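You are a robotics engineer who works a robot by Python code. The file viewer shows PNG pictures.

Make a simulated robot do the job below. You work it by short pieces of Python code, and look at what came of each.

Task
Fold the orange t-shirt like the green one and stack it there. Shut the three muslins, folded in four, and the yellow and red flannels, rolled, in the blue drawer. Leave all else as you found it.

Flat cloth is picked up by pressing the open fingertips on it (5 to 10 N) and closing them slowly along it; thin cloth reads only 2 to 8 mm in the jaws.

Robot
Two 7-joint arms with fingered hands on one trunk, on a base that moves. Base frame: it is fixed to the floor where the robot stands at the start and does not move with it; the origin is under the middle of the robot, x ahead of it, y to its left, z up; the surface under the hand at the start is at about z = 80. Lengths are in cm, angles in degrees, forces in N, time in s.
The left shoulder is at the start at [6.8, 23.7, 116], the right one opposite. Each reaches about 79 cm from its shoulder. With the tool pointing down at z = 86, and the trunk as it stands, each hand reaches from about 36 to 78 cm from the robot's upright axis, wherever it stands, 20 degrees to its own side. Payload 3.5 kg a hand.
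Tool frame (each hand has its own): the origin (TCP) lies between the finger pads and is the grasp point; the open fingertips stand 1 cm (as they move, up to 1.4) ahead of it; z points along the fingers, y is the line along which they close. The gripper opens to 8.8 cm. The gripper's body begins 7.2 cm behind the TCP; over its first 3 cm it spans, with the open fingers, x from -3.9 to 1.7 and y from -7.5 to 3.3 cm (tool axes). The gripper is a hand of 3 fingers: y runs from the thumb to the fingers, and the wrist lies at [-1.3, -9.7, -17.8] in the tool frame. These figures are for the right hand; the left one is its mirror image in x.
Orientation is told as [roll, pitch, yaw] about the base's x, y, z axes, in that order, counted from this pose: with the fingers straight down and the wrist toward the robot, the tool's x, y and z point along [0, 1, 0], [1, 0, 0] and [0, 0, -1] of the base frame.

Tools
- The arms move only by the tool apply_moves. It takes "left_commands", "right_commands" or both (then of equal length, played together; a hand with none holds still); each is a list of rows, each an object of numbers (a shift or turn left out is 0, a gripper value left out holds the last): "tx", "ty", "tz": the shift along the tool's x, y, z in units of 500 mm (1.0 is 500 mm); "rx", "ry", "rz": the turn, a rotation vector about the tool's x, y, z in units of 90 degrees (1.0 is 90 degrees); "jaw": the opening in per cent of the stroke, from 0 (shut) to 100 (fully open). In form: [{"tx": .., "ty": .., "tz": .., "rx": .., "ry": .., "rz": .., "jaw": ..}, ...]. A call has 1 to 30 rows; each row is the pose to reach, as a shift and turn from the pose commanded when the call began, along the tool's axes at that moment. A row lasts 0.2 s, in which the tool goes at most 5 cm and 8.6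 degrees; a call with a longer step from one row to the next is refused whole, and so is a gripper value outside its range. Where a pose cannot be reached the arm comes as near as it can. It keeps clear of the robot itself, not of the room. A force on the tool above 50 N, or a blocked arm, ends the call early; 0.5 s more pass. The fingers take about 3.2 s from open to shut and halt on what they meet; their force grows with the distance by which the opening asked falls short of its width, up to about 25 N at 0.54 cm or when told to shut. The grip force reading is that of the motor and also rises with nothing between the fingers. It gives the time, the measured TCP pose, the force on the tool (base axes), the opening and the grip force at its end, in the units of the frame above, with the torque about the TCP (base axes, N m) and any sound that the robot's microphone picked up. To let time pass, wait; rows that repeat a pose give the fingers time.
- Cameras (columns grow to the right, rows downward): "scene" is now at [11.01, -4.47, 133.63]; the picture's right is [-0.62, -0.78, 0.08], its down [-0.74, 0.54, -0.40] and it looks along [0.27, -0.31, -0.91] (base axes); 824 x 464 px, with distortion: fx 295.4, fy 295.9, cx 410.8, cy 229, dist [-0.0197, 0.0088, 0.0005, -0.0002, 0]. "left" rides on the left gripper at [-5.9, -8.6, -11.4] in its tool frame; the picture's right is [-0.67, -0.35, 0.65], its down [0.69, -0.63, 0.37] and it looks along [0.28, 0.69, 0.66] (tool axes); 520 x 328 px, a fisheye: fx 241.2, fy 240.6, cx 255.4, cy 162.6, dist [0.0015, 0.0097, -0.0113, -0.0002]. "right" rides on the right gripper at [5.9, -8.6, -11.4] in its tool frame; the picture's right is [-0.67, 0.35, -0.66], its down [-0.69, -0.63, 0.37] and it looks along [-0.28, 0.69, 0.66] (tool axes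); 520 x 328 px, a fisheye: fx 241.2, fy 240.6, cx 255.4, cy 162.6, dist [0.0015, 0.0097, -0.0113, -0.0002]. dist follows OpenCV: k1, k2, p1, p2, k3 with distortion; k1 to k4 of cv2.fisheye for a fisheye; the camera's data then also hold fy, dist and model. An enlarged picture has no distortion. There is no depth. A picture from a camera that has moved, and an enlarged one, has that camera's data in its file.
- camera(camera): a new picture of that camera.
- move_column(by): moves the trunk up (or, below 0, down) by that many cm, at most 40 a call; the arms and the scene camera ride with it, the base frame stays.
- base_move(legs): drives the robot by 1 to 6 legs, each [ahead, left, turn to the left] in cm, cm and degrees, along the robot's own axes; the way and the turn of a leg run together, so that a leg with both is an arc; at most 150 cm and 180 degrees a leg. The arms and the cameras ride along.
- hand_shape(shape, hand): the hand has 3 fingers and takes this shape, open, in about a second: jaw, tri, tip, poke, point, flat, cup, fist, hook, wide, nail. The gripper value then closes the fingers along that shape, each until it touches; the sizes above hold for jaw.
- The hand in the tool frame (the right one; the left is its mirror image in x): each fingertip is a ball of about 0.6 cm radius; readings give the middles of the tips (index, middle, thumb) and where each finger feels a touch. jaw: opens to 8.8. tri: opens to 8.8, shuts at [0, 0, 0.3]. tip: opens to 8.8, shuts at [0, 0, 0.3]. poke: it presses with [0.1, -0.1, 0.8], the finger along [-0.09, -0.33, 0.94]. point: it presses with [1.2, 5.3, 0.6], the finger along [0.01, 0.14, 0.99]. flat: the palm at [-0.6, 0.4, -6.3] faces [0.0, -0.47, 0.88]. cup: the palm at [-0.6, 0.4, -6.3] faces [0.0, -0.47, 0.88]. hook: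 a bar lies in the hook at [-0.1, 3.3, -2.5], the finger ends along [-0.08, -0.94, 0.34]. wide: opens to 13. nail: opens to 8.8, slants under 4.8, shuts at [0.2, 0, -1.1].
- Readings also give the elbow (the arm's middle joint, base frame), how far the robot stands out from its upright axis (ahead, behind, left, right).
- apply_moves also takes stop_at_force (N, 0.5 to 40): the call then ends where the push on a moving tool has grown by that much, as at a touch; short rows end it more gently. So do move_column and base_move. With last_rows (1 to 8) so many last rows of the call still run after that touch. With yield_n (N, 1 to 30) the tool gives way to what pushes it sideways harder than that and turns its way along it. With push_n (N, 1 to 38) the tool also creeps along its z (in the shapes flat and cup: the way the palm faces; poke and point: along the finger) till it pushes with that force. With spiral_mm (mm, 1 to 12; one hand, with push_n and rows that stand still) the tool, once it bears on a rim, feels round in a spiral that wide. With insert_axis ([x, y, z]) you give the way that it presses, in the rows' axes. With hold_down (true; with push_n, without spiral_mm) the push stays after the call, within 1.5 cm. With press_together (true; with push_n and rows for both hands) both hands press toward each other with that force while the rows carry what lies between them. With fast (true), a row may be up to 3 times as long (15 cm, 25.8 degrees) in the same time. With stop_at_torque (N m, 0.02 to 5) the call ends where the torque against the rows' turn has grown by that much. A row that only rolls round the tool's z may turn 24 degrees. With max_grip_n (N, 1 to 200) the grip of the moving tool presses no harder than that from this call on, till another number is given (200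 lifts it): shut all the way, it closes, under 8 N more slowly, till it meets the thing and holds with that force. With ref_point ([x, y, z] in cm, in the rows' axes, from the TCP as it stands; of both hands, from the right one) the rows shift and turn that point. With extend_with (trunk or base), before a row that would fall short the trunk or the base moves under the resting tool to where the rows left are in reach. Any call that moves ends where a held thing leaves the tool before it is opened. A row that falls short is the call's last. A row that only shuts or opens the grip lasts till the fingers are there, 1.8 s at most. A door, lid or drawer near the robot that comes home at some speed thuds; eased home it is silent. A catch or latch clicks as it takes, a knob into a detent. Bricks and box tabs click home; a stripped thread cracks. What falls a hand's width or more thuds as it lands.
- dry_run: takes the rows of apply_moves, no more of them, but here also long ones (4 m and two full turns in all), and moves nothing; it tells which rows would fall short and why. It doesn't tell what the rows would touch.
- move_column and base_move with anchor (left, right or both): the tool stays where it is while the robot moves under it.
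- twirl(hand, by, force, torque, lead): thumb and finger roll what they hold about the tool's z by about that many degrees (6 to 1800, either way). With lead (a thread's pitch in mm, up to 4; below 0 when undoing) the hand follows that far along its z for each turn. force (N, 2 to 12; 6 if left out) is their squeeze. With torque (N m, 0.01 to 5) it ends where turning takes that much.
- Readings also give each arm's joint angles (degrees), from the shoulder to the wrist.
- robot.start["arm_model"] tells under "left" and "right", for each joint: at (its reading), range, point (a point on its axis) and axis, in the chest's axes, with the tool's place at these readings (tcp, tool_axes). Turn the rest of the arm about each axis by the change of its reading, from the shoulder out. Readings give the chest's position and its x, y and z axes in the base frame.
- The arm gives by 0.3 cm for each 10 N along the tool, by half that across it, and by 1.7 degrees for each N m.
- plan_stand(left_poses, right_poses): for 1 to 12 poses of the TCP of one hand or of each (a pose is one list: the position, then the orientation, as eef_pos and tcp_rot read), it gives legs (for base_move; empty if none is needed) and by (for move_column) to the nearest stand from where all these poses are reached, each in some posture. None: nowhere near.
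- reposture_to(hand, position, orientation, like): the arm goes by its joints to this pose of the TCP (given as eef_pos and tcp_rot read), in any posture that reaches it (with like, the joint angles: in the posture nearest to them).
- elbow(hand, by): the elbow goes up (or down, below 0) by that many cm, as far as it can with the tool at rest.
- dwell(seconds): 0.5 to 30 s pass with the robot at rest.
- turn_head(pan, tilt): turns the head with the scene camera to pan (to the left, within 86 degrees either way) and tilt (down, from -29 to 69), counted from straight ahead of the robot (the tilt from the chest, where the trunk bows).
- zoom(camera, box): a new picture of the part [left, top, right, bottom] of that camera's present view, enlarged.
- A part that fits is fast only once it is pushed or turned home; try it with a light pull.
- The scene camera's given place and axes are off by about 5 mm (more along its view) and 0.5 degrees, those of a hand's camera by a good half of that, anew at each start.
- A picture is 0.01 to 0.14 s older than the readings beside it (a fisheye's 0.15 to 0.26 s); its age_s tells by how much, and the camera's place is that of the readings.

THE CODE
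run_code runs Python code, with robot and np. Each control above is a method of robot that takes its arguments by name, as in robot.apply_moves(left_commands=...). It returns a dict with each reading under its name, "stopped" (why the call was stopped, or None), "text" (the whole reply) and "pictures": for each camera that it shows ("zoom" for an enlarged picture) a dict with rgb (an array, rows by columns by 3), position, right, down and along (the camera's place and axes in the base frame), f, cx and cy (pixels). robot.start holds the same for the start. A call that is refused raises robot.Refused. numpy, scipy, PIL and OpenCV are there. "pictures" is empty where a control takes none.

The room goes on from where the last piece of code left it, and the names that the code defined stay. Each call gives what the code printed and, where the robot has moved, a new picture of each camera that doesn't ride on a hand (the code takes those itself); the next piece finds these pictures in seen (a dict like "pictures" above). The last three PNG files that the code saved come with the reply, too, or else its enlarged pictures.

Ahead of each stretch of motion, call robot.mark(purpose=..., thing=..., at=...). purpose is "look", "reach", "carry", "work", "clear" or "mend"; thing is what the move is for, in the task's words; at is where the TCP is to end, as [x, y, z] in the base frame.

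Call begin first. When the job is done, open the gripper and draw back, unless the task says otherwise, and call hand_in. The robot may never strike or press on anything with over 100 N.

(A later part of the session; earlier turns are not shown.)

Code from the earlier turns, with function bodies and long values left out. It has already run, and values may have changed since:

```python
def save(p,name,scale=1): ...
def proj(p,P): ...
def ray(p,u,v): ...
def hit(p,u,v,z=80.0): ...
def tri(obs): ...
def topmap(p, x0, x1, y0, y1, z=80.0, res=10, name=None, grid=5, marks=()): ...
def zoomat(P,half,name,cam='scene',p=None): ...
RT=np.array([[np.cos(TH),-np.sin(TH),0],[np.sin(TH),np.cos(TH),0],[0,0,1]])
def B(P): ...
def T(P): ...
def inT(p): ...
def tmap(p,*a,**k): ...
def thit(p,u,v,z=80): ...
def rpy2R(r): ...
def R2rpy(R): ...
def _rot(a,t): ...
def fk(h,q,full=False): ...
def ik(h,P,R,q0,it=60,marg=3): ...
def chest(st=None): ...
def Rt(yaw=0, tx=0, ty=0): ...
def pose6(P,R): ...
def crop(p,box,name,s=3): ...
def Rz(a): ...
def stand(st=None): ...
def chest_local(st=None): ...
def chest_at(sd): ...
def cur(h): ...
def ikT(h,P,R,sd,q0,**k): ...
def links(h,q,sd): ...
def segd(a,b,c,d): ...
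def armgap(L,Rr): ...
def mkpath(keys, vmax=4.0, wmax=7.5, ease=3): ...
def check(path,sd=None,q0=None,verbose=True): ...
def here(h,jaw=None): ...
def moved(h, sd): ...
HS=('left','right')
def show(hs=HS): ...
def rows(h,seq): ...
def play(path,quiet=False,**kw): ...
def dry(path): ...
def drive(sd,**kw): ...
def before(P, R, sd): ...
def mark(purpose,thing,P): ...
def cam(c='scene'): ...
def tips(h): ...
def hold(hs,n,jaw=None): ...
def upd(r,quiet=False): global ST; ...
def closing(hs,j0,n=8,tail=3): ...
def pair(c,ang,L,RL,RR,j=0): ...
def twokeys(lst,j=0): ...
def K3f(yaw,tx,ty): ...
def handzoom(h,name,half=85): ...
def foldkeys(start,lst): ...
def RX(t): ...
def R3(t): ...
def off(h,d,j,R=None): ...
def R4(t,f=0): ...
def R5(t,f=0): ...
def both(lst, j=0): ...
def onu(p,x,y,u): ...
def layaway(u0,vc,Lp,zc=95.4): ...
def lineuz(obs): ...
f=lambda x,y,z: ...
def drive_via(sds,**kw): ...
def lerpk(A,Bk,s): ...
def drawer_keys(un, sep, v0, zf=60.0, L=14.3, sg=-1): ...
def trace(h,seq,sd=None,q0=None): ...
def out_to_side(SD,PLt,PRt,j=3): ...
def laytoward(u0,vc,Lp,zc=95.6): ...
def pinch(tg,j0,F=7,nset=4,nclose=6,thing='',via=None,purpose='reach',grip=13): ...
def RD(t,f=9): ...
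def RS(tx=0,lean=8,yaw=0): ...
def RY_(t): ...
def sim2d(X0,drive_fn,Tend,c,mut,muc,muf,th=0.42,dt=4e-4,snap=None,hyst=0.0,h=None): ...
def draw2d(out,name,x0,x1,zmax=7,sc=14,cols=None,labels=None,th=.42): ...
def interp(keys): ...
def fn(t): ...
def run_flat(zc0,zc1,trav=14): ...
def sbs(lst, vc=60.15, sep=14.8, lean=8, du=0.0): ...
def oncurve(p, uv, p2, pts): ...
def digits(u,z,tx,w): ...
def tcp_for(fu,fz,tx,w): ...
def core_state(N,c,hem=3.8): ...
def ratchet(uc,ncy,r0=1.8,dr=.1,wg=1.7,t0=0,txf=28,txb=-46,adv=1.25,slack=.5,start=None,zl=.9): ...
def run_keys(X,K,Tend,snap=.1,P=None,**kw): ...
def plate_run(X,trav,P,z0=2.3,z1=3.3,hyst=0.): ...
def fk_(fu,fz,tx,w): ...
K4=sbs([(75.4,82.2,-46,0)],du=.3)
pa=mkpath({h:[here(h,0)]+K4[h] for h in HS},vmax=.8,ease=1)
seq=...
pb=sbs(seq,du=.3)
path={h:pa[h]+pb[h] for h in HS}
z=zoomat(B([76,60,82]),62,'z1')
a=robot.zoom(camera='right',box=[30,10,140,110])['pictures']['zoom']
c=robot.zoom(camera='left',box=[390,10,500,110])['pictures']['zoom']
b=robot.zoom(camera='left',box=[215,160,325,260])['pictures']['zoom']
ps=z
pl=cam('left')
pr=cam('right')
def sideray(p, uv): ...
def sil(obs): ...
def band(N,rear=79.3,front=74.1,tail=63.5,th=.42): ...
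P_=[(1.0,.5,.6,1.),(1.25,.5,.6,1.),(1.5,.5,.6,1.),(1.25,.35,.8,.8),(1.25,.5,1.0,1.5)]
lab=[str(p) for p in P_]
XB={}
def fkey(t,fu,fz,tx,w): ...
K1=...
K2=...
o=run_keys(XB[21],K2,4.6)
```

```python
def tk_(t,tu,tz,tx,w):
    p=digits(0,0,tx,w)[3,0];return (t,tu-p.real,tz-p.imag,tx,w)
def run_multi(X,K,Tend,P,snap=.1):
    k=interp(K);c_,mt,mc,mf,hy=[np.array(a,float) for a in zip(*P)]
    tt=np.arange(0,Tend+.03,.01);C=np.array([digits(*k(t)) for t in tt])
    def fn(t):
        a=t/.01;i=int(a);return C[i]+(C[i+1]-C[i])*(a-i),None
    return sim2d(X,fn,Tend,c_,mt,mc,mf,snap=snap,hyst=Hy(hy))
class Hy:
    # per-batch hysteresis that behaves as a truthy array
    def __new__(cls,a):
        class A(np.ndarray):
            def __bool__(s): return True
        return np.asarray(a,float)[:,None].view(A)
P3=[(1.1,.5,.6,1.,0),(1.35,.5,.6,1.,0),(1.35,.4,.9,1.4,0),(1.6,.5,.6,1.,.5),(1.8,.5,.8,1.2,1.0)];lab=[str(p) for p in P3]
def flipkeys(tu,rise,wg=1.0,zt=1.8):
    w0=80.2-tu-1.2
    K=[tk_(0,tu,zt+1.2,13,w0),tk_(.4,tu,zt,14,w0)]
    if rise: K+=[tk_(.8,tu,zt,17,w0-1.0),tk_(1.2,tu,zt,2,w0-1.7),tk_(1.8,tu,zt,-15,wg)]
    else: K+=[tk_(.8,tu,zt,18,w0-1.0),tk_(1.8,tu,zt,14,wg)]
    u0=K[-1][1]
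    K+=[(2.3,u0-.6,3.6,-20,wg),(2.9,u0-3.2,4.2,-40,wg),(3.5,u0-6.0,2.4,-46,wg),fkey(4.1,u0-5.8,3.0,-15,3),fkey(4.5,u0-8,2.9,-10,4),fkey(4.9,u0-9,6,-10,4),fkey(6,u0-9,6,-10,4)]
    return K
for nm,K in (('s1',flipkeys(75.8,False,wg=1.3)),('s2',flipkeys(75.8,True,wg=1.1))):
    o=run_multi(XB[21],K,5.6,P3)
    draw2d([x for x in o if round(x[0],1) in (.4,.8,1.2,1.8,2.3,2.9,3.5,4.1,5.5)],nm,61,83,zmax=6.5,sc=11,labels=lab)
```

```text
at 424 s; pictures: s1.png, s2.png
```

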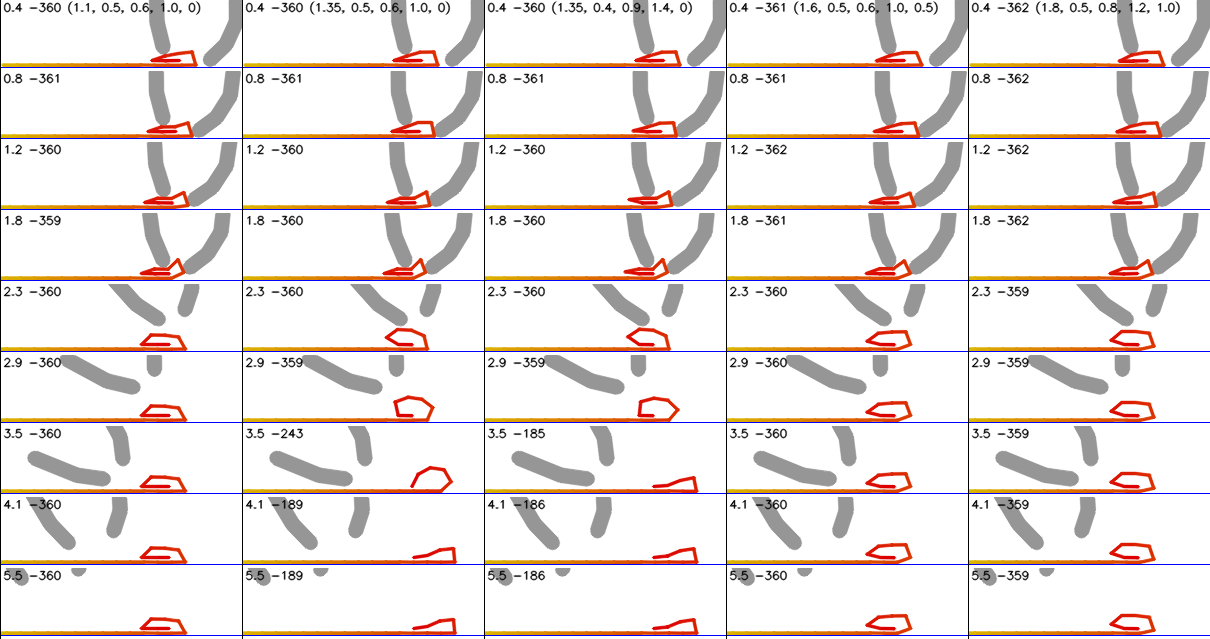

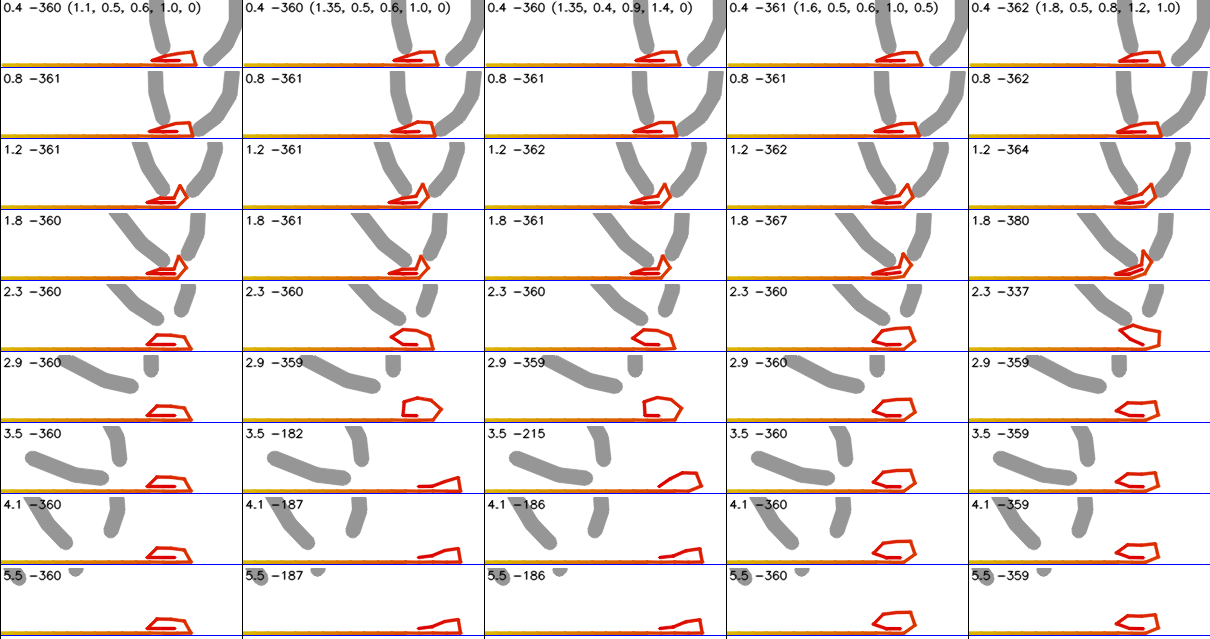

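```python
def flipkeys(tu,rise,wg=.6,zt=1.72,rear=80.2):
    w0=rear-tu-1.2
    K=[tk_(0,tu,zt+1.2,13,w0),tk_(.4,tu,zt,13,w0)]
    if rise: K+=[tk_(.8,tu,zt,16,w0-1.0),tk_(1.2,tu,zt,5,w0-1.9),tk_(1.8,tu,zt,-12,wg)]
    else: K+=[tk_(.8,tu,zt,16,w0-1.0),tk_(1.8,tu,zt,16,wg)]
    u0=K[-1][1]
    K+=[(2.3,u0-.5,3.4,-20,wg),(2.9,u0-2.6,3.6,-40,wg),(3.5,u0-4.8,2.2,-46,wg),fkey(4.1,u0-4.6,2.8,-15,3),fkey(4.5,u0-6.5,2.8,-10,4),fkey(4.9,u0-7,6,-10,4),fkey(6,u0-7,6,-10,4)]
    return K
for nm,K in (('s1',flipkeys(75.2,False)),('s2',flipkeys(75.2,True))):
    o=run_multi(XB[21],K,5.6,P3)
    draw2d([x for x in o if round(x[0],1) in (.8,1.2,1.8,2.3,2.9,3.5,4.1,4.5,5.5)],nm,61,83,zmax=6.5,sc=11,labels=lab)
```

```text
at 424 s; pictures: s1.png, s2.png
```

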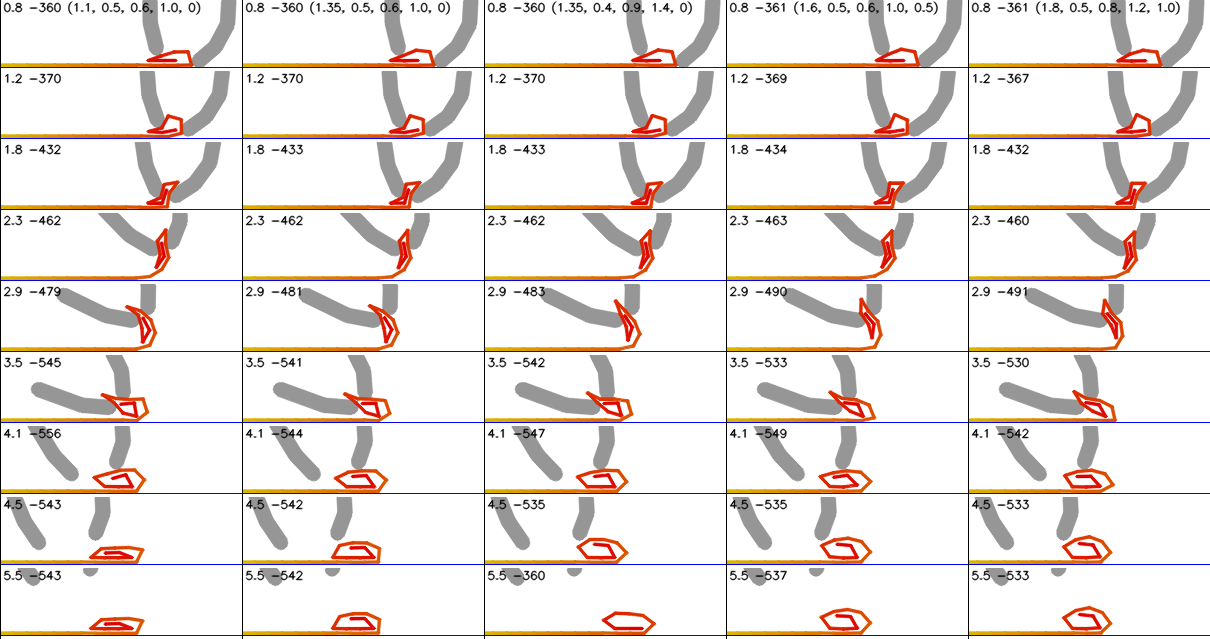

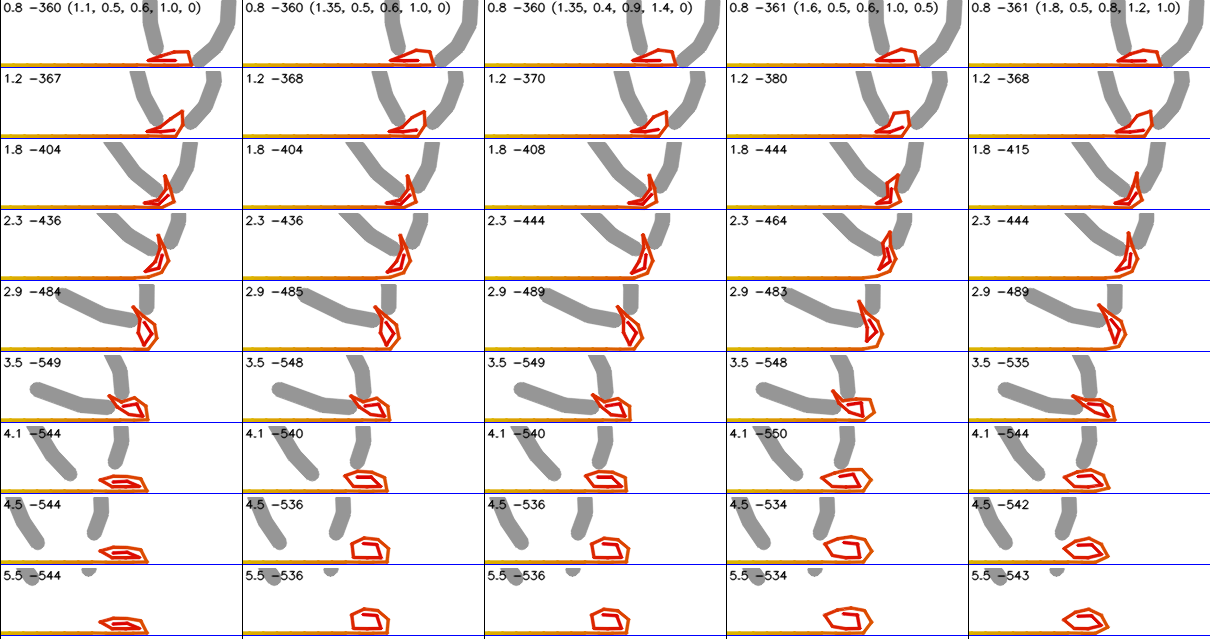

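```python
def th_(tu,tz,tx,w,j=None):
    _,u,z,_,_=tk_(0,tu,tz,tx,w);return (u,z,tx,w if j is None else j)
tu,zt=75.55,81.55
A=sbs([th_(73.0,82.9,-8,3.2),th_(75.2,83.4,5,3.8),th_(tu,82.5,11,3.9),th_(tu,zt,10,3.9)],sep=15.0,du=.2)
pa=mkpath({h:[here(h)]+A[h] for h in HS},vmax=1.6,wmax=7,ease=2)
pb=sbs([th_(tu,zt,11,3.4),th_(tu,zt,11,2.9),th_(tu,zt,8,2.4),th_(tu,zt,3,1.9),th_(tu,zt,-3,1.4),th_(tu,zt,-9,1.1,0),th_(tu,zt,-12,1.0,0),th_(tu,zt,-12,1.0,0)],sep=15.0,du=.2)
q,e,g=check(pa);q,e2,g2=check(pb,q0=q);dry({h:pa[h]+pb[h] for h in HS})
if max(e,e2)<.3:
    mark('work','yellow flannel',pb['right'][-1][0])
    r=play(pa,max_grip_n=10)
    print(tips('left'),tips('right'))
    a=robot.zoom(camera='right',box=[30,10,140,110])['pictures']['zoom'];save(a,'a',1.2)
    c=robot.zoom(camera='left',box=[390,10,500,110])['pictures']['zoom'];save(c,'c',1.2)
    save(cam('left'),'hl',2)
```

```text
N 6 err {'left': (np.float64(0.01), 1), 'right': (np.float64(0.01), 1)} gap 1.9 2 low 90.7 jump 12 {'left': [75.0, 19.0, -60.0, 42.0, 74.0, -65.0, 60.0], 'right': [75.0, 23.0, -64.0, 46.0, 76.0, -64.0, 62.0]}
N 8 err {'left': (np.float64(0.01), 0), 'right': (np.float64(0.01), 0)} gap 1.9 0 low 89.8 jump 11 {'left': [65.0, 31.0, -65.0, 73.0, 37.0, -59.0, 90.0], 'right': [66.0, 34.0, -68.0, 76.0, 38.0, -58.0, 93.0]}
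dry: every row is in reach
left fingertips at the last pose, as now bent (base frame): [[88.5, 53.4, 82.2], [88.8, 54.8, 82.1], [84.8, 54.6, 81.5]]
right fingertips at the last pose, as now bent (base frame): [[86.0, 39.7, 82.3], [85.7, 38.2, 82.1], [82.1, 39.8, 81.5]]
t426.0 l P[78.26 67.62 81.77] rpy[-8. 10.  0.] F[2.6 0.9 8.8] open 3.95 grip 0.0 q[74, 19, -58, 42, 73, -66, 60]
t426.0 r P[78.01 52.67 81.84] rpy[ 8. 10.  0.] F[ 2.2 -0.4  7.9] open 3.77 grip 0.1 q[74, 24, -62, 48, 74, -65, 63]
[[80.63015683 67.07670562 81.11775325]
 [80.58088959 68.52487555 81.08345189]
 [75.67574972 67.58979682 82.04871385]] [[80.46264077 53.14515995 81.25692152]
 [80.42584029 51.80101828 80.97938075]
 [75.36709024 52.59633732 82.071267  ]]
at 426 s; pictures: scene, a.png, c.png, hl.png
```

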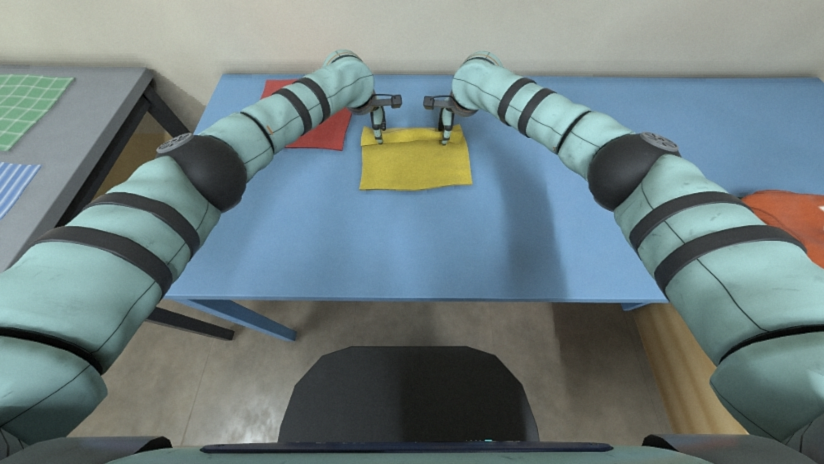

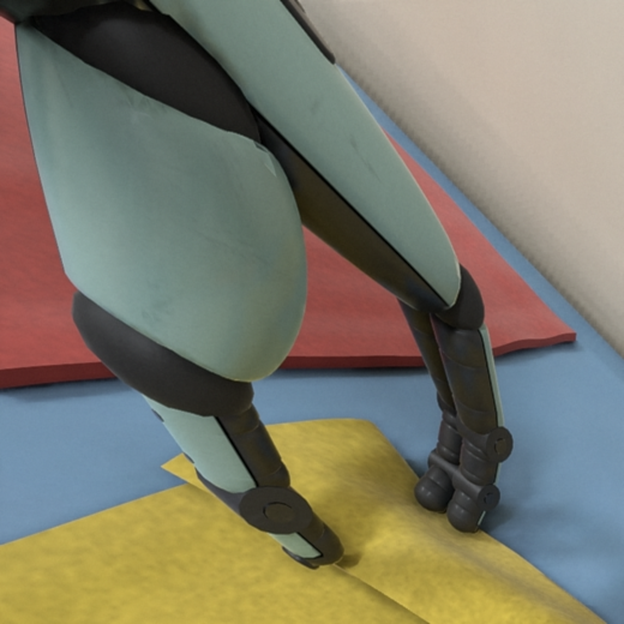

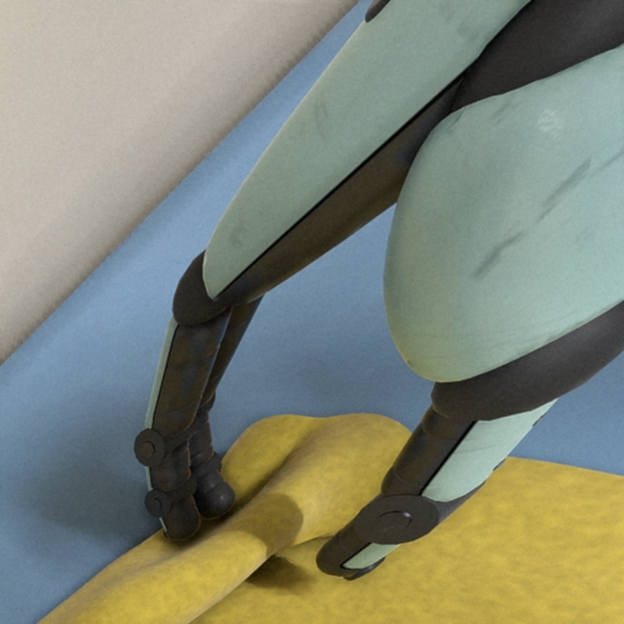

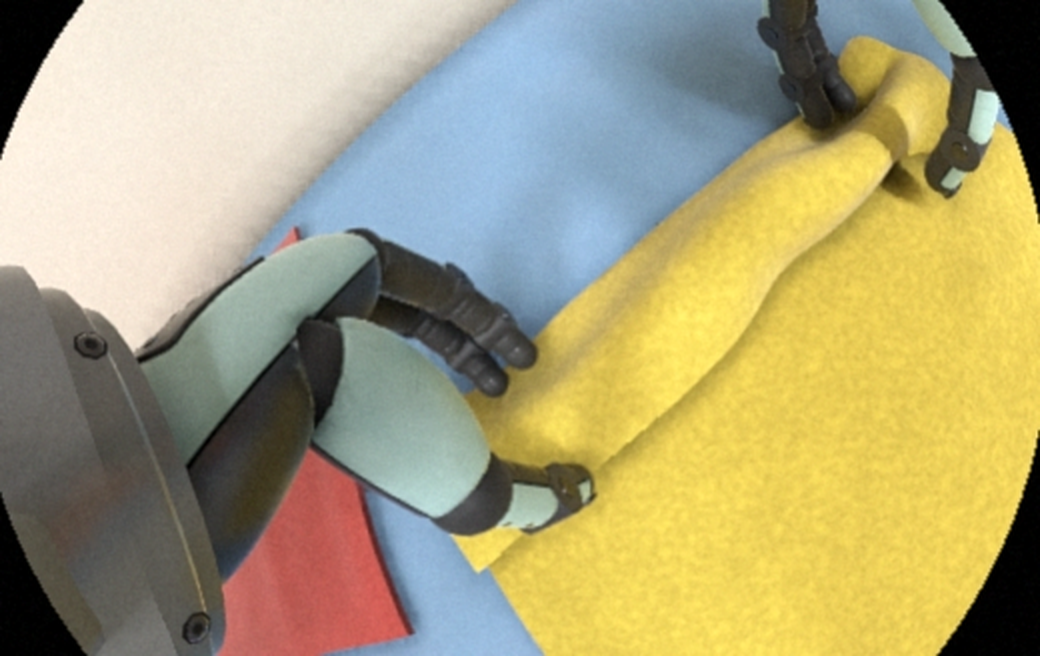

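```python
z=zoomat(B([76,60,81]),62,'z1')
save(cam('right'),'hr',2)
tmap(z,60,86,45,76,z=80.8,res=30,name='map',grid=2)
```

```text
at 426 s; pictures: z1.png, hr.png, map.png
```

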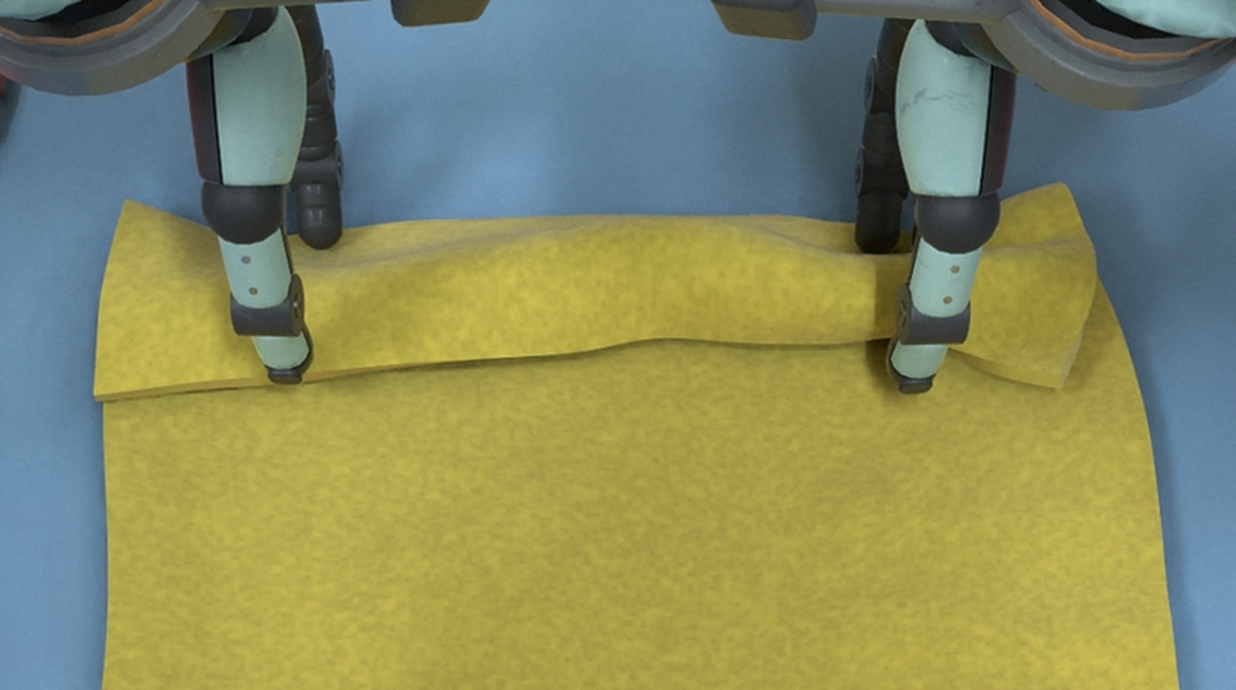

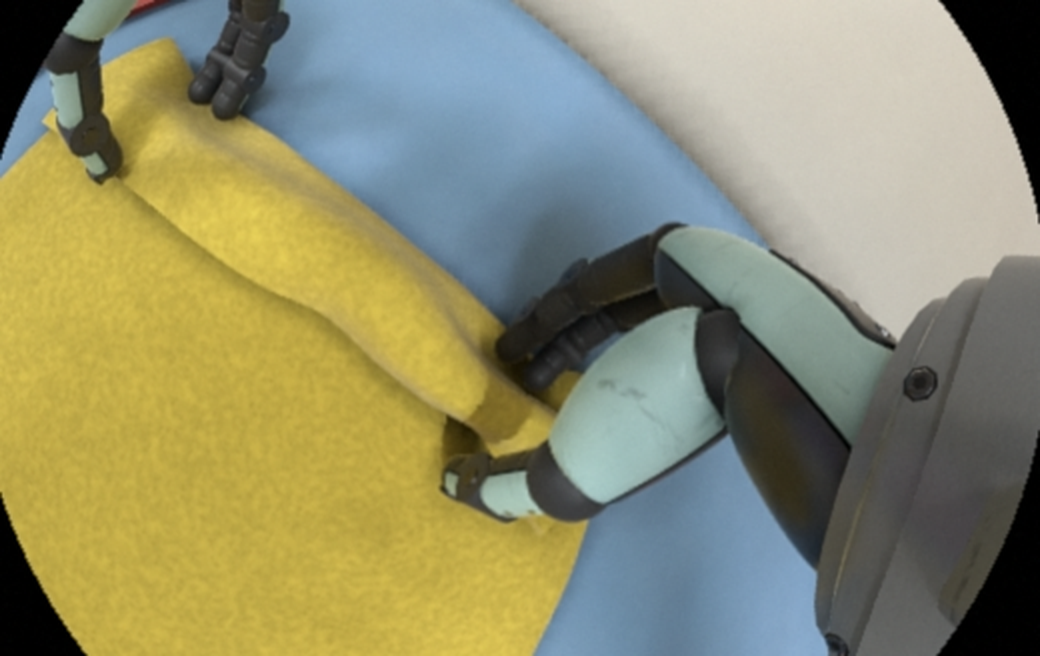

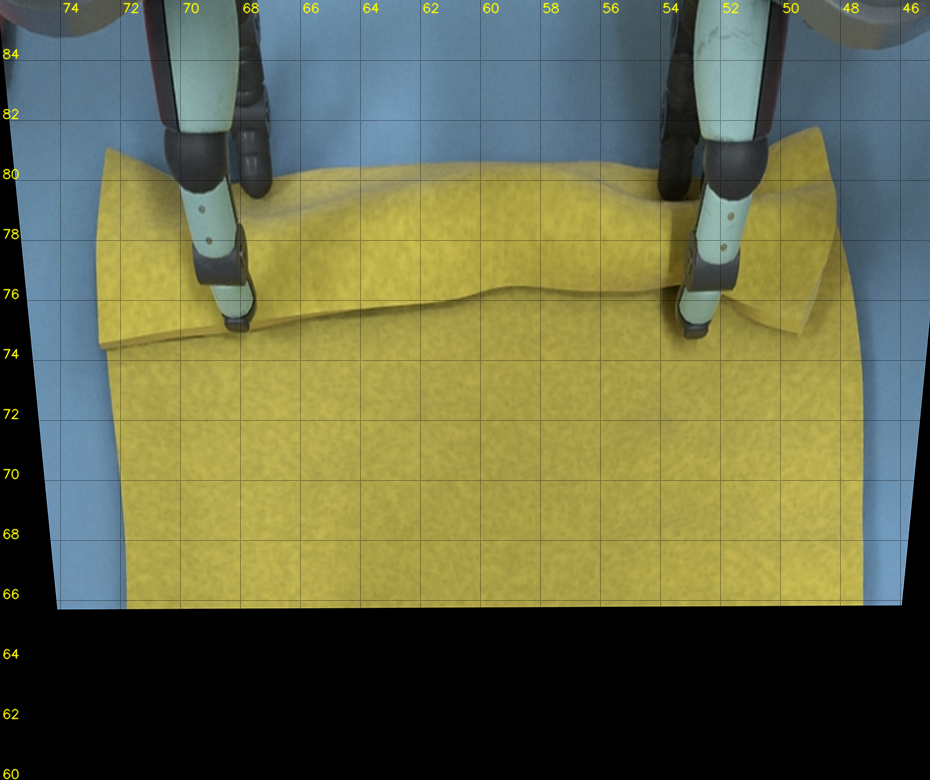

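```python
def poly(pts,N):
    pts=np.array(pts,float);s=np.r_[0,np.cumsum(np.linalg.norm(np.diff(pts,axis=0),axis=1))];h=25/(N-1)
    ss=np.linspace(0,s[-1],3000);C=np.stack([np.interp(ss,s,pts[:,0]),np.interp(ss,s,pts[:,1])],1);out=[C[0]];i=0
    while len(out)<N:
        d=np.linalg.norm(C[i:]-out[-1],axis=1);i+=np.argmax(d>=h);out.append(C[i])
    return np.array(out)
THK=.38
def runP(X,K,P,snap=.1,extra=None):
    Tend=K[-1][0];k=interp(K);c_,mt,mc,mf=[np.array(a,float) for a in zip(*P)]
    tt=np.arange(0,Tend+.03,.01);C=np.array([digits(*k(t)) for t in tt])
    if extra is not None: C=np.concatenate([C,np.broadcast_to(extra,(len(C),)+extra.shape)],1)
    def fn(t):
        a=t/.01;i=int(a);return C[i]+(C[i+1]-C[i])*(a-i),None
    return sim2d(X,fn,Tend,c_,mt,mc,mf,snap=snap,th=THK)
def toX(Z): return np.stack([Z.real,Z.imag],-1)
def desc(Z):
    U=np.diff(Z);tot=-np.degrees(np.angle(U[1:]/U[:-1]).sum());up=Z.imag>.45
    return dict(turn=round(tot),front=round(Z.real[up].min()-.2,1) if up.any() else None,rear=round(Z.real.max()+.2,1),top=round(Z.imag.max()+.2,1),tail=round(Z[-1].real,1))
P4=[(1.3,.5,.6,1.),(1.45,.5,.6,1.),(1.6,.5,.6,1.),(1.45,.4,.9,1.4),(1.45,.6,.45,.9)];lab=[str(p) for p in P4]
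S0={}
for n in (15,21):
    X=poly([[76,.62],[78.5,1.7],[80.2,2.1],[81.1,1.2],[80.5,.2],[55,.2]],n)
    o=sim2d(X,lambda t:(None,None),1.5,*[np.array(a) for a in zip(*P4)],th=THK);S0[n]=toX(o[-1][1]);print(n,[desc(Z) for Z in o[-1][1]])
def flip(tu,rear,nl,reach,lift,end_z,wg=None,txe=-46,hold=1.5):
    zt=.6+nl*THK-.1;w0=rear+.9-tu-1.2;wg=wg or nl*THK-.35;t0=np.degrees(np.arcsin((zt-.72)/(w0+1.2)))
    K=[tk_(0,tu,zt+2.2,t0,w0),tk_(.5,tu,zt,t0,w0),tk_(.9,tu,zt,t0+2,w0-1.0),tk_(1.3,tu,zt,t0-6,max(w0-2,wg+.8)),tk_(1.9,tu,zt,-12,wg)]
    u0=K[-1][1]
    K+=[(2.4,u0-.4,lift-.3,-20,wg),(3.0,u0-reach*.55,lift,-40,wg),(3.6,u0-reach,end_z,txe,wg),fkey(4.2,u0-reach+.3,end_z+.6,-15,wg+2),fkey(4.6,u0-reach-hold,end_z+.6,-10,4),fkey(5.0,u0-reach-hold,6.5,-10,4),fkey(6.2,u0-reach-hold,6.5,-10,4)]
    return K
TS=(.5,1.3,1.9,2.4,3.0,3.6,4.2,4.6,6.2)
K=flip(77.8,81.8,2,4.6,4.2,2.0)
for n,nm in ((21,'s1'),(15,'s2')):
    o=runP(S0[n],K,P4);print([desc(Z) for Z in o[-1][1]])
    draw2d([x for x in o if round(x[0],1) in TS][:9],nm,62,84,zmax=6.5,sc=11,labels=lab)
    S0[n,1]=toX(o[-1][1])
```

```text
15 [{'turn': 180, 'front': np.float64(75.8), 'rear': np.float64(81.5), 'top': np.float64(0.8), 'tail': np.float64(61.7)}, {'turn': 180, 'front': np.float64(75.8), 'rear': np.float64(81.5), 'top': np.float64(0.8), 'tail': np.float64(61.7)}, {'turn': 180, 'front': np.float64(75.9), 'rear': np.float64(81.5), 'top': np.float64(1.0), 'tail': np.float64(61.7)}, {'turn': 180, 'front': np.float64(75.8), 'rear': np.float64(81.5), 'top': np.float64(0.8), 'tail': np.float64(61.7)}, {'turn': 180, 'front': np.float64(75.9), 'rear': np.float64(81.5), 'top': np.float64(0.9), 'tail': np.float64(61.7)}]
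21 [{'turn': 180, 'front': np.float64(75.8), 'rear': np.float64(81.1), 'top': np.float64(1.6), 'tail': np.float64(61.8)}, {'turn': 180, 'front': np.float64(75.8), 'rear': np.float64(81.0), 'top': np.float64(1.6), 'tail': np.float64(61.8)}, {'turn': 183, 'front': np.float64(75.8), 'rear': np.float64(81.0), 'top': np.float64(1.7), 'tail': np.float64(61.8)}, {'turn': 180, 'front': np.float64(75.8), 'rear': np.float64(81.0), 'top': np.float64(1.6), 'tail': np.float64(61.8)}, {'turn': 180, 'front': np.float64(75.8), 'rear': np.float64(81.0), 'top': np.float64(1.6), 'tail': np.float64(61.8)}]
[{'turn': 185, 'front': np.float64(71.8), 'rear': np.float64(76.6), 'top': np.float64(1.9), 'tail': np.float64(62.0)}, {'turn': 252, 'front': np.float64(71.7), 'rear': np.float64(76.3), 'top': np.float64(2.3), 'tail': np.float64(62.0)}, {'turn': 360, 'front': np.float64(71.5), 'rear': np.float64(76.5), 'top': np.float64(2.5), 'tail': np.float64(62.0)}, {'turn': 291, 'front': np.float64(71.9), 'rear': np.float64(76.3), 'top': np.float64(2.4), 'tail': np.float64(62.1)}, {'turn': 243, 'front': np.float64(71.6), 'rear': np.float64(76.2), 'top': np.float64(2.3), 'tail': np.float64(61.9)}]
[{'turn': 180, 'front': np.float64(75.7), 'rear': np.float64(81.3), 'top': np.float64(0.9), 'tail': np.float64(61.5)}, {'turn': 180, 'front': np.float64(75.7), 'rear': np.float64(81.3), 'top': np.float64(1.0), 'tail': np.float64(61.5)}, {'turn': 180, 'front': np.float64(75.7), 'rear': np.float64(81.3), 'top': np.float64(1.1), 'tail': np.float64(61.4)}, {'turn': 180, 'front': np.float64(75.6), 'rear': np.float64(81.3), 'top': np.float64(0.9), 'tail': np.float64(61.5)}, {'turn': 180, 'front': np.float64(75.8), 'rear': np.float64(81.4), 'top': np.float64(1.1), 'tail': np.float64(61.5)}]
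at 426 s; pictures: s1.png, s2.png
```

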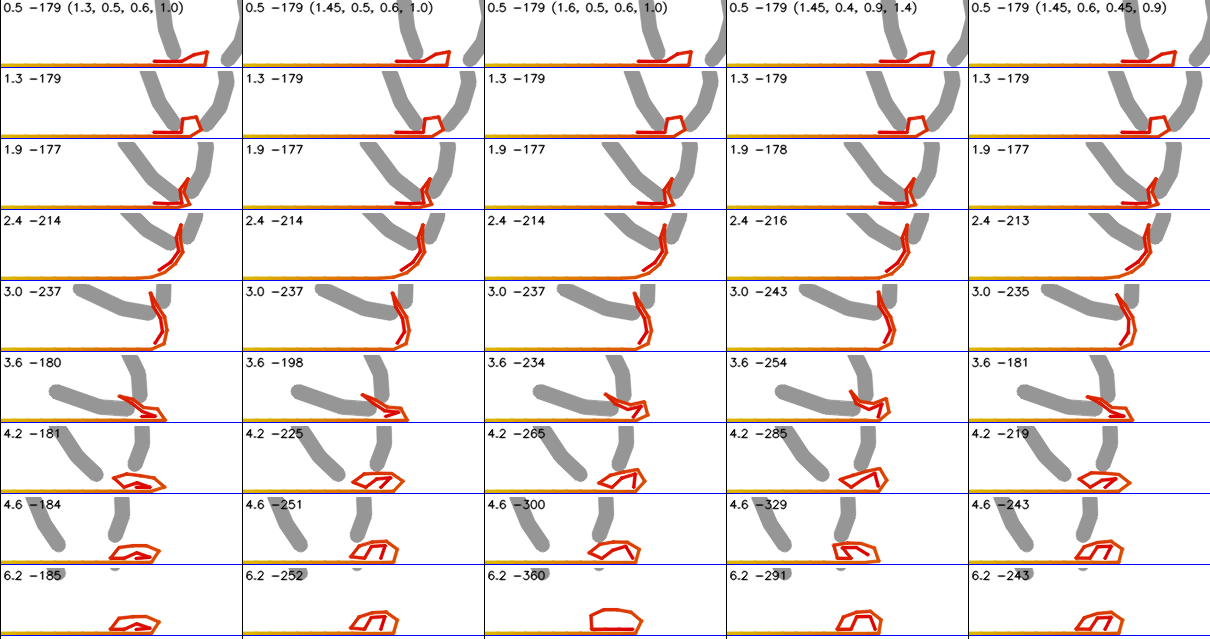

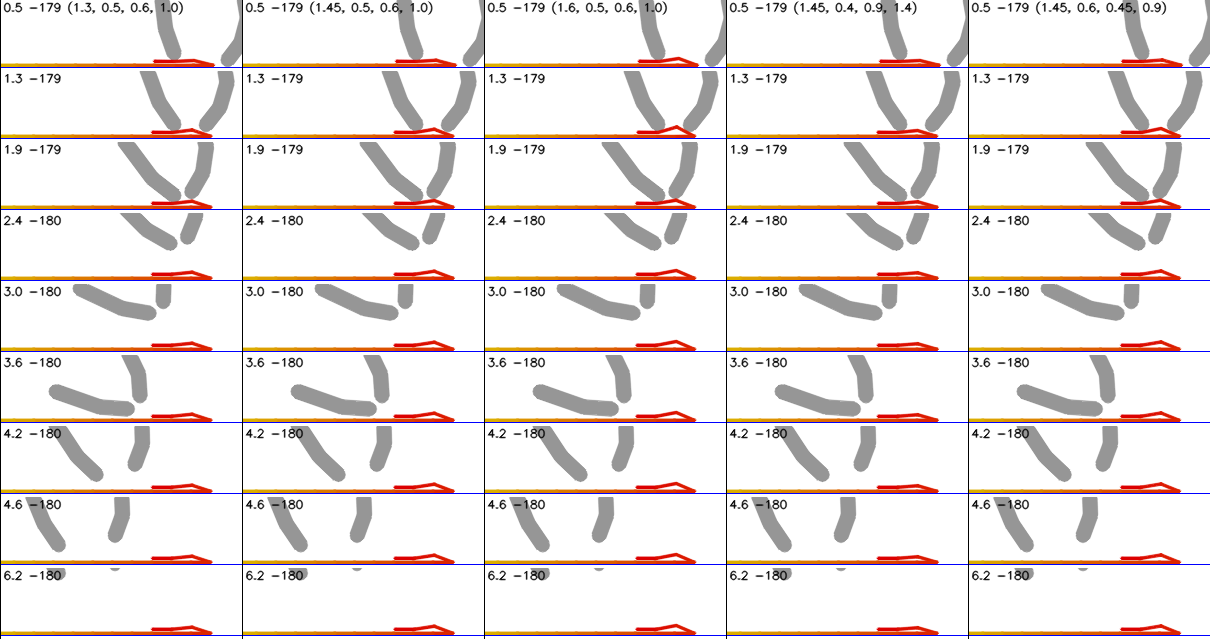

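```python
ps=z;pl=cam('left');pr=cam('right')
sil({'s rear':(ps,(600/1.5,216/1.5)),'s front':(ps,(600/1.5,350/1.5)),'r rear':(pr,(352/2,190/2)),'r front':(pr,(270/2,292/2)),'l rear':(pl,(670/2,220/2)),'l front':(pl,(740/2,335/2))})
print('rearL corner',np.round(T(tri([(ps,128/1.5,200/1.5),(pr,170/2,38/2)])),1),'rearR',np.round(T(tri([(ps,1062/1.5,183/1.5),(pl,865/2,37/2)])),1))
outs=[]
cs=[1.3,1.5,1.7,1.9,2.1]
for n in (18,21,26):
    X=poly([[77.6,.6],[74.9,.6],[74.5,1.05],[75.1,1.6],[78.2,1.75],[79.1,1.0],[78.6,.2],[50,.2]],n)
    o=sim2d(X,lambda t:(None,None),2.4,cs,.5,.6,1.,th=THK,snap=.4,dt=3e-4);outs+=[o[1],o[2],o[-1]]
    print(n,[list(desc(Z).values()) for Z in o[-1][1]])
draw2d(outs,'s2',66,88,zmax=4.5,sc=11,labels=[str(c) for c in cs])
```

```text
s rear [[80.9, 60.4], [80.1, 60.4], [79.3, 60.4]]
s front [[76.4, 60.4], [75.7, 60.4], [74.9, 60.4]]
r rear [[82.4, 61.3], [81.8, 61.1], [81.2, 60.9]]
r front [[77.2, 60.7], [76.9, 60.5], [76.6, 60.3]]
l rear [[81.4, 59.8], [80.9, 60.0], [80.4, 60.2]]
l front [[76.4, 60.9], [76.2, 61.0], [75.9, 61.1]]
rearL corner [81.7 72.5 80.7] rearR [80.5 49.  82.3]
18 [[361, np.float64(74.4), np.float64(78.9), np.float64(1.8), np.float64(61.6)], [362, np.float64(74.6), np.float64(78.8), np.float64(2.3), np.float64(61.6)], [202, np.float64(78.2), np.float64(82.4), np.float64(1.6), np.float64(61.6)], [359, np.float64(75.3), np.float64(79.0), np.float64(3.0), np.float64(61.6)], [217, np.float64(77.5), np.float64(81.8), np.float64(2.2), np.float64(61.6)]]
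21 [[360, np.float64(74.9), np.float64(79.0), np.float64(1.9), np.float64(61.3)], [359, np.float64(76.1), np.float64(79.7), np.float64(2.5), np.float64(61.3)], [208, np.float64(77.7), np.float64(81.6), np.float64(1.8), np.float64(61.3)], [0, None, np.float64(86.5), np.float64(0.4), np.float64(61.3)], [0, None, np.float64(86.5), np.float64(0.4), np.float64(61.3)]]
26 [[361, np.float64(75.4), np.float64(79.6), np.float64(2.1), np.float64(62.1)], [361, np.float64(74.9), np.float64(79.1), np.float64(2.6), np.float64(62.2)], [205, np.float64(77.7), np.float64(82.2), np.float64(2.0), np.float64(62.2)], [214, np.float64(78.0), np.float64(82.2), np.float64(2.2), np.float64(62.2)], [0, None, np.float64(87.4), np.float64(0.4), np.float64(62.2)]]
at 426 s; pictures: s2.png
```

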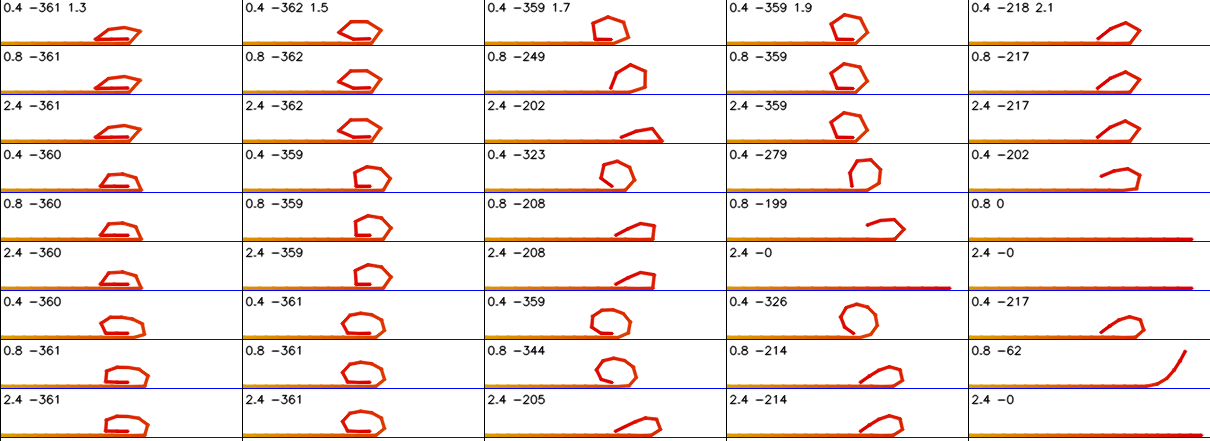

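```python
def spiral(N,r_in,ph_end,xc=70.,pitch=THK+.02):
    # outer end at angle ph_end (deg) measured from the bottom toward the robot side; tail leaves toward -x
    s=[0.];th=[0.];r=[r_in]
    while s[-1]<25.6: th.append(th[-1]+.01);r.append(r_in+pitch*th[-1]/2/np.pi);s.append(s[-1]+r[-1]*.01)
    th=np.array(th);r=np.array(r);Zp=r*np.exp(-1j*th);X=poly(toX(Zp),N);Z=X[:,0]+1j*X[:,1]
    Z=Z*np.exp(1j*(np.radians(-90-ph_end)-np.angle(Z[-1])));Z=Z+xc+1j*(THK/2-Z.imag.min());return toX(Z)
P5=[(1.45,.5,.6,.5),(1.6,.5,.6,.5),(1.75,.5,.6,.5),(1.6,.5,.9,.5),(1.6,.5,.4,.5)];lab=[str(p) for p in P5];c_,mt,mc,mf=[np.array(a) for a in zip(*P5)]
outs=[]
for r_in in (1.0,1.5,2.0):
  for wall in (False,True):
    X=spiral(26,r_in,35);xw=X[:,0].max()+.9
    o=sim2d(X,lambda t:((np.array([[xw+0j,xw+9j]]) if wall else None),None),3.0,c_,mt,mc,mf,th=THK,snap=3,dt=3e-4);outs+=[o[-1]]
    print(r_in,wall,desc(o[0][1][0])['turn'],[desc(Z)['turn'] for Z in o[-1][1]])
draw2d(outs,'s2',62,84,zmax=6,sc=11,labels=lab)
```

```text
1.0 False 915 [724, 720, 719, 720, 719]
1.0 True 915 [906, 902, 897, 901, 902]
1.5 False 727 [722, 720, 716, 721, 552]
1.5 True 727 [719, 720, 721, 720, 720]
2.0 False 593 [543, 553, 563, 552, 552]
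2.0 True 593 [554, 552, 552, 555, 550]
at 426 s; pictures: s2.png
```

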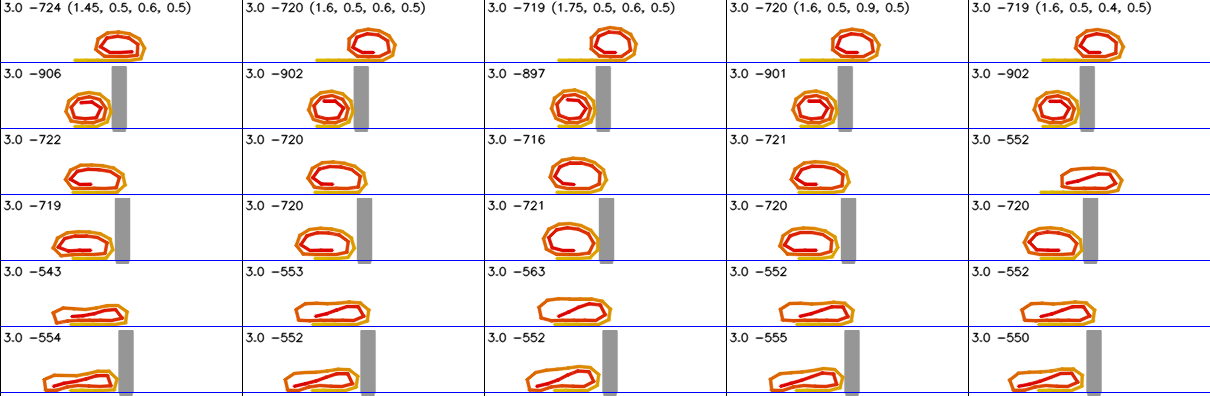

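```python
P4=[(1.45,.5,.6,1.),(1.6,.5,.6,1.),(1.75,.5,.6,1.),(1.6,.4,.9,1.4),(1.6,.6,.45,.9)];lab=[str(p) for p in P4]
def runP(X,K,P,snap=.1,extra=None,dt=3.2e-4):
    Tend=K[-1][0];k=interp(K);c_,mt,mc,mf=[np.array(a,float) for a in zip(*P)]
    tt=np.arange(0,Tend+.03,.01);C=np.array([digits(*k(t)) for t in tt])
    def fn(t):
        a=t/.01;i=int(a);return C[i]+(C[i+1]-C[i])*(a-i),None
    o=sim2d(X,fn,Tend,c_,mt,mc,mf,snap=.02,th=THK,dt=dt);return o
def pick(o,ts): 
    T_=np.array([x[0] for x in o]);return [o[int(np.argmin(abs(T_-t)))] for t in ts]
def tips2(t,tu,tz,fu,fz):
    # key from the two tip centres
    d=complex(fu-tu,fz-tz);return tk_(t,tu,tz,-np.degrees(np.angle(d)),abs(d)-1.2)
X=poly([[75.8,.62],[78.3,1.6],[80.2,2.0],[81.1,1.2],[80.5,.2],[55,.2]],23)
Xn=toX(sim2d(X,lambda t:(None,None),1.5,*[np.array(a) for a in zip(*P4)],th=THK)[-1][1])
K=[tips2(0,74.4,3,82.6,2.8),tips2(.4,74.4,.93,82.6,.72),tips2(1.3,75.9,.93,81.4,.8),tips2(2.0,76.4,.95,80.0,1.2),tips2(2.7,76.5,1.0,78.1,1.5),
   (3.2,77.6,3.0,-32,.45),(3.7,77.8,2.6,-46,.45),(4.3,76.2,1.8,-46,.45),fkey(4.7,76.4,2.3,-35,1.6),fkey(5.6,75.6,2.3,0,3.3),fkey(6,75.6,2.3,0,3.3)]
o=runP(Xn,K,P4);print([list(desc(Z).values()) for Z in o[-1][1]])
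draw2d(pick(o,(.4,1.3,2.0,2.7,3.2,3.7,4.3,4.7,5.2,6)),'s1',65,87,zmax=6.5,sc=11,labels=lab)
X1=toX(o[-1][1])
```

```text
[[180, np.float64(70.6), np.float64(77.7), np.float64(1.6), np.float64(60.4)], [288, np.float64(71.4), np.float64(76.5), np.float64(4.6), np.float64(60.4)], [286, np.float64(71.5), np.float64(76.5), np.float64(4.6), np.float64(60.4)], [289, np.float64(71.4), np.float64(76.3), np.float64(4.6), np.float64(59.8)], [180, np.float64(70.3), np.float64(78.2), np.float64(1.8), np.float64(61.1)]]
at 426 s; pictures: s1.png
```

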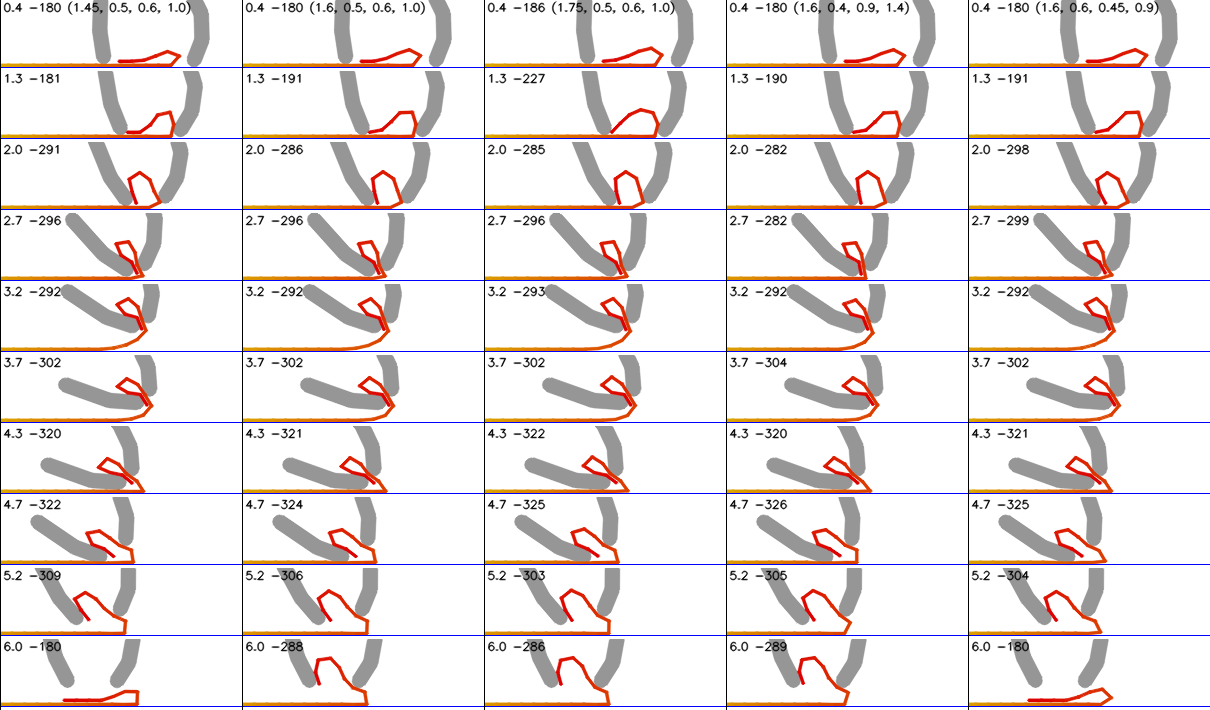

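```python
NN=23
def tuck_state(hem=4.1,N=NN,P=P4):
    X=poly([[74.5+hem-.55,.6],[74.9,.6],[74.5,1.05],[75.1,1.55],[78.2,1.75],[79.1,1.0],[78.6,.2],[50,.2]],N)
    K=[fkey(0,76.2,2.35,-10,3.2),fkey(.6,76.2,2.3,-10,3.2)]
    return toX(runP(X,K,P)[-1][1])
def cycle(f0,z0,front,rear,nl,top,hop=.7,inset=1.5,reach=4.6,lift=3.5,endz=None,w0=None,fin=.3,zf=None):
    zt=.6+nl*THK-.12;tu=front+inset;fu=rear+1.6;wg=nl*THK-.45;endz=endz or 1.9+(nl-3)*.15;zf=zf or .6+(nl+1)*THK+.3
    w=fu-tu-1.2
    K=[fkey(0,f0,z0,-10,3.2),fkey(.4,f0,z0,8,w),tips2(.4+hop*.33,f0+1.2-w-1.2,top+1.9,f0+1.2,top+1.1),tips2(.4+hop*.66,tu-.3,top+1.5,fu-.2,top+.5),tips2(.4+hop,tu,zt,fu,.72)]
    t=.4+hop
    K+=[tips2(t+.2,tu,zt,fu,.72),tips2(t+.8,tu,zt,fu-1.6,.8),tips2(t+1.3,tu,zt,tu+wg+2.0,zt-.2),tk_(t+1.8,tu,zt,-12,wg)]
    u0=K[-1][1];t+=1.8
    K+=[(t+.5,u0-.4,lift-.3,-22,wg),(t+1.0,u0-reach*.55,lift,-40,wg),(t+1.5,u0-reach,endz,-46,wg)]
    fe=u0-reach+wg/2+.6*.7+fin
    K+=[fkey(t+1.9,fe-.3,zf+.2,-30,wg+1.0),fkey(t+2.6,fe-.3,zf,-10,3.2),fkey(t+2.8,fe-.3,zf,-10,3.2)]
    return K,fe-.3,zf
Xa=tuck_state();print([list(desc(Z[:,0]+1j*Z[:,1]).values()) for Z in Xa])
K,f1,z1=cycle(76.2,2.3,74.4,79.3,3,2.2)
o=runP(Xa,K,P4);print([[float(v) for v in desc(Z).values()] for Z in o[-1][1]],f1,z1)
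draw2d(pick(o,(.4,.85,1.1,1.9,2.4,2.9,3.4,3.9,4.4,4.8,5.7)),'s1',62,84,zmax=6,sc=10.5,labels=lab)
Xb=toX(o[-1][1])
```

```text
[[360, np.float64(74.5), np.float64(79.1), np.float64(1.9), np.float64(62.4)], [360, np.float64(74.5), np.float64(79.0), np.float64(1.9), np.float64(62.4)], [360, np.float64(74.5), np.float64(79.0), np.float64(1.9), np.float64(62.4)], [360, np.float64(74.5), np.float64(79.0), np.float64(1.9), np.float64(62.4)], [360, np.float64(74.5), np.float64(79.0), np.float64(1.9), np.float64(62.4)]]
[[558.0, 71.0, 75.5, 2.0, 62.9], [558.0, 70.6, 75.4, 2.2, 62.9], [361.0, 69.4, 75.3, 2.3, 60.3], [546.0, 70.2, 74.8, 2.1, 60.9], [555.0, 70.5, 75.4, 2.1, 62.8]] 72.93023640878141 2.42
at 426 s; pictures: s1.png
```

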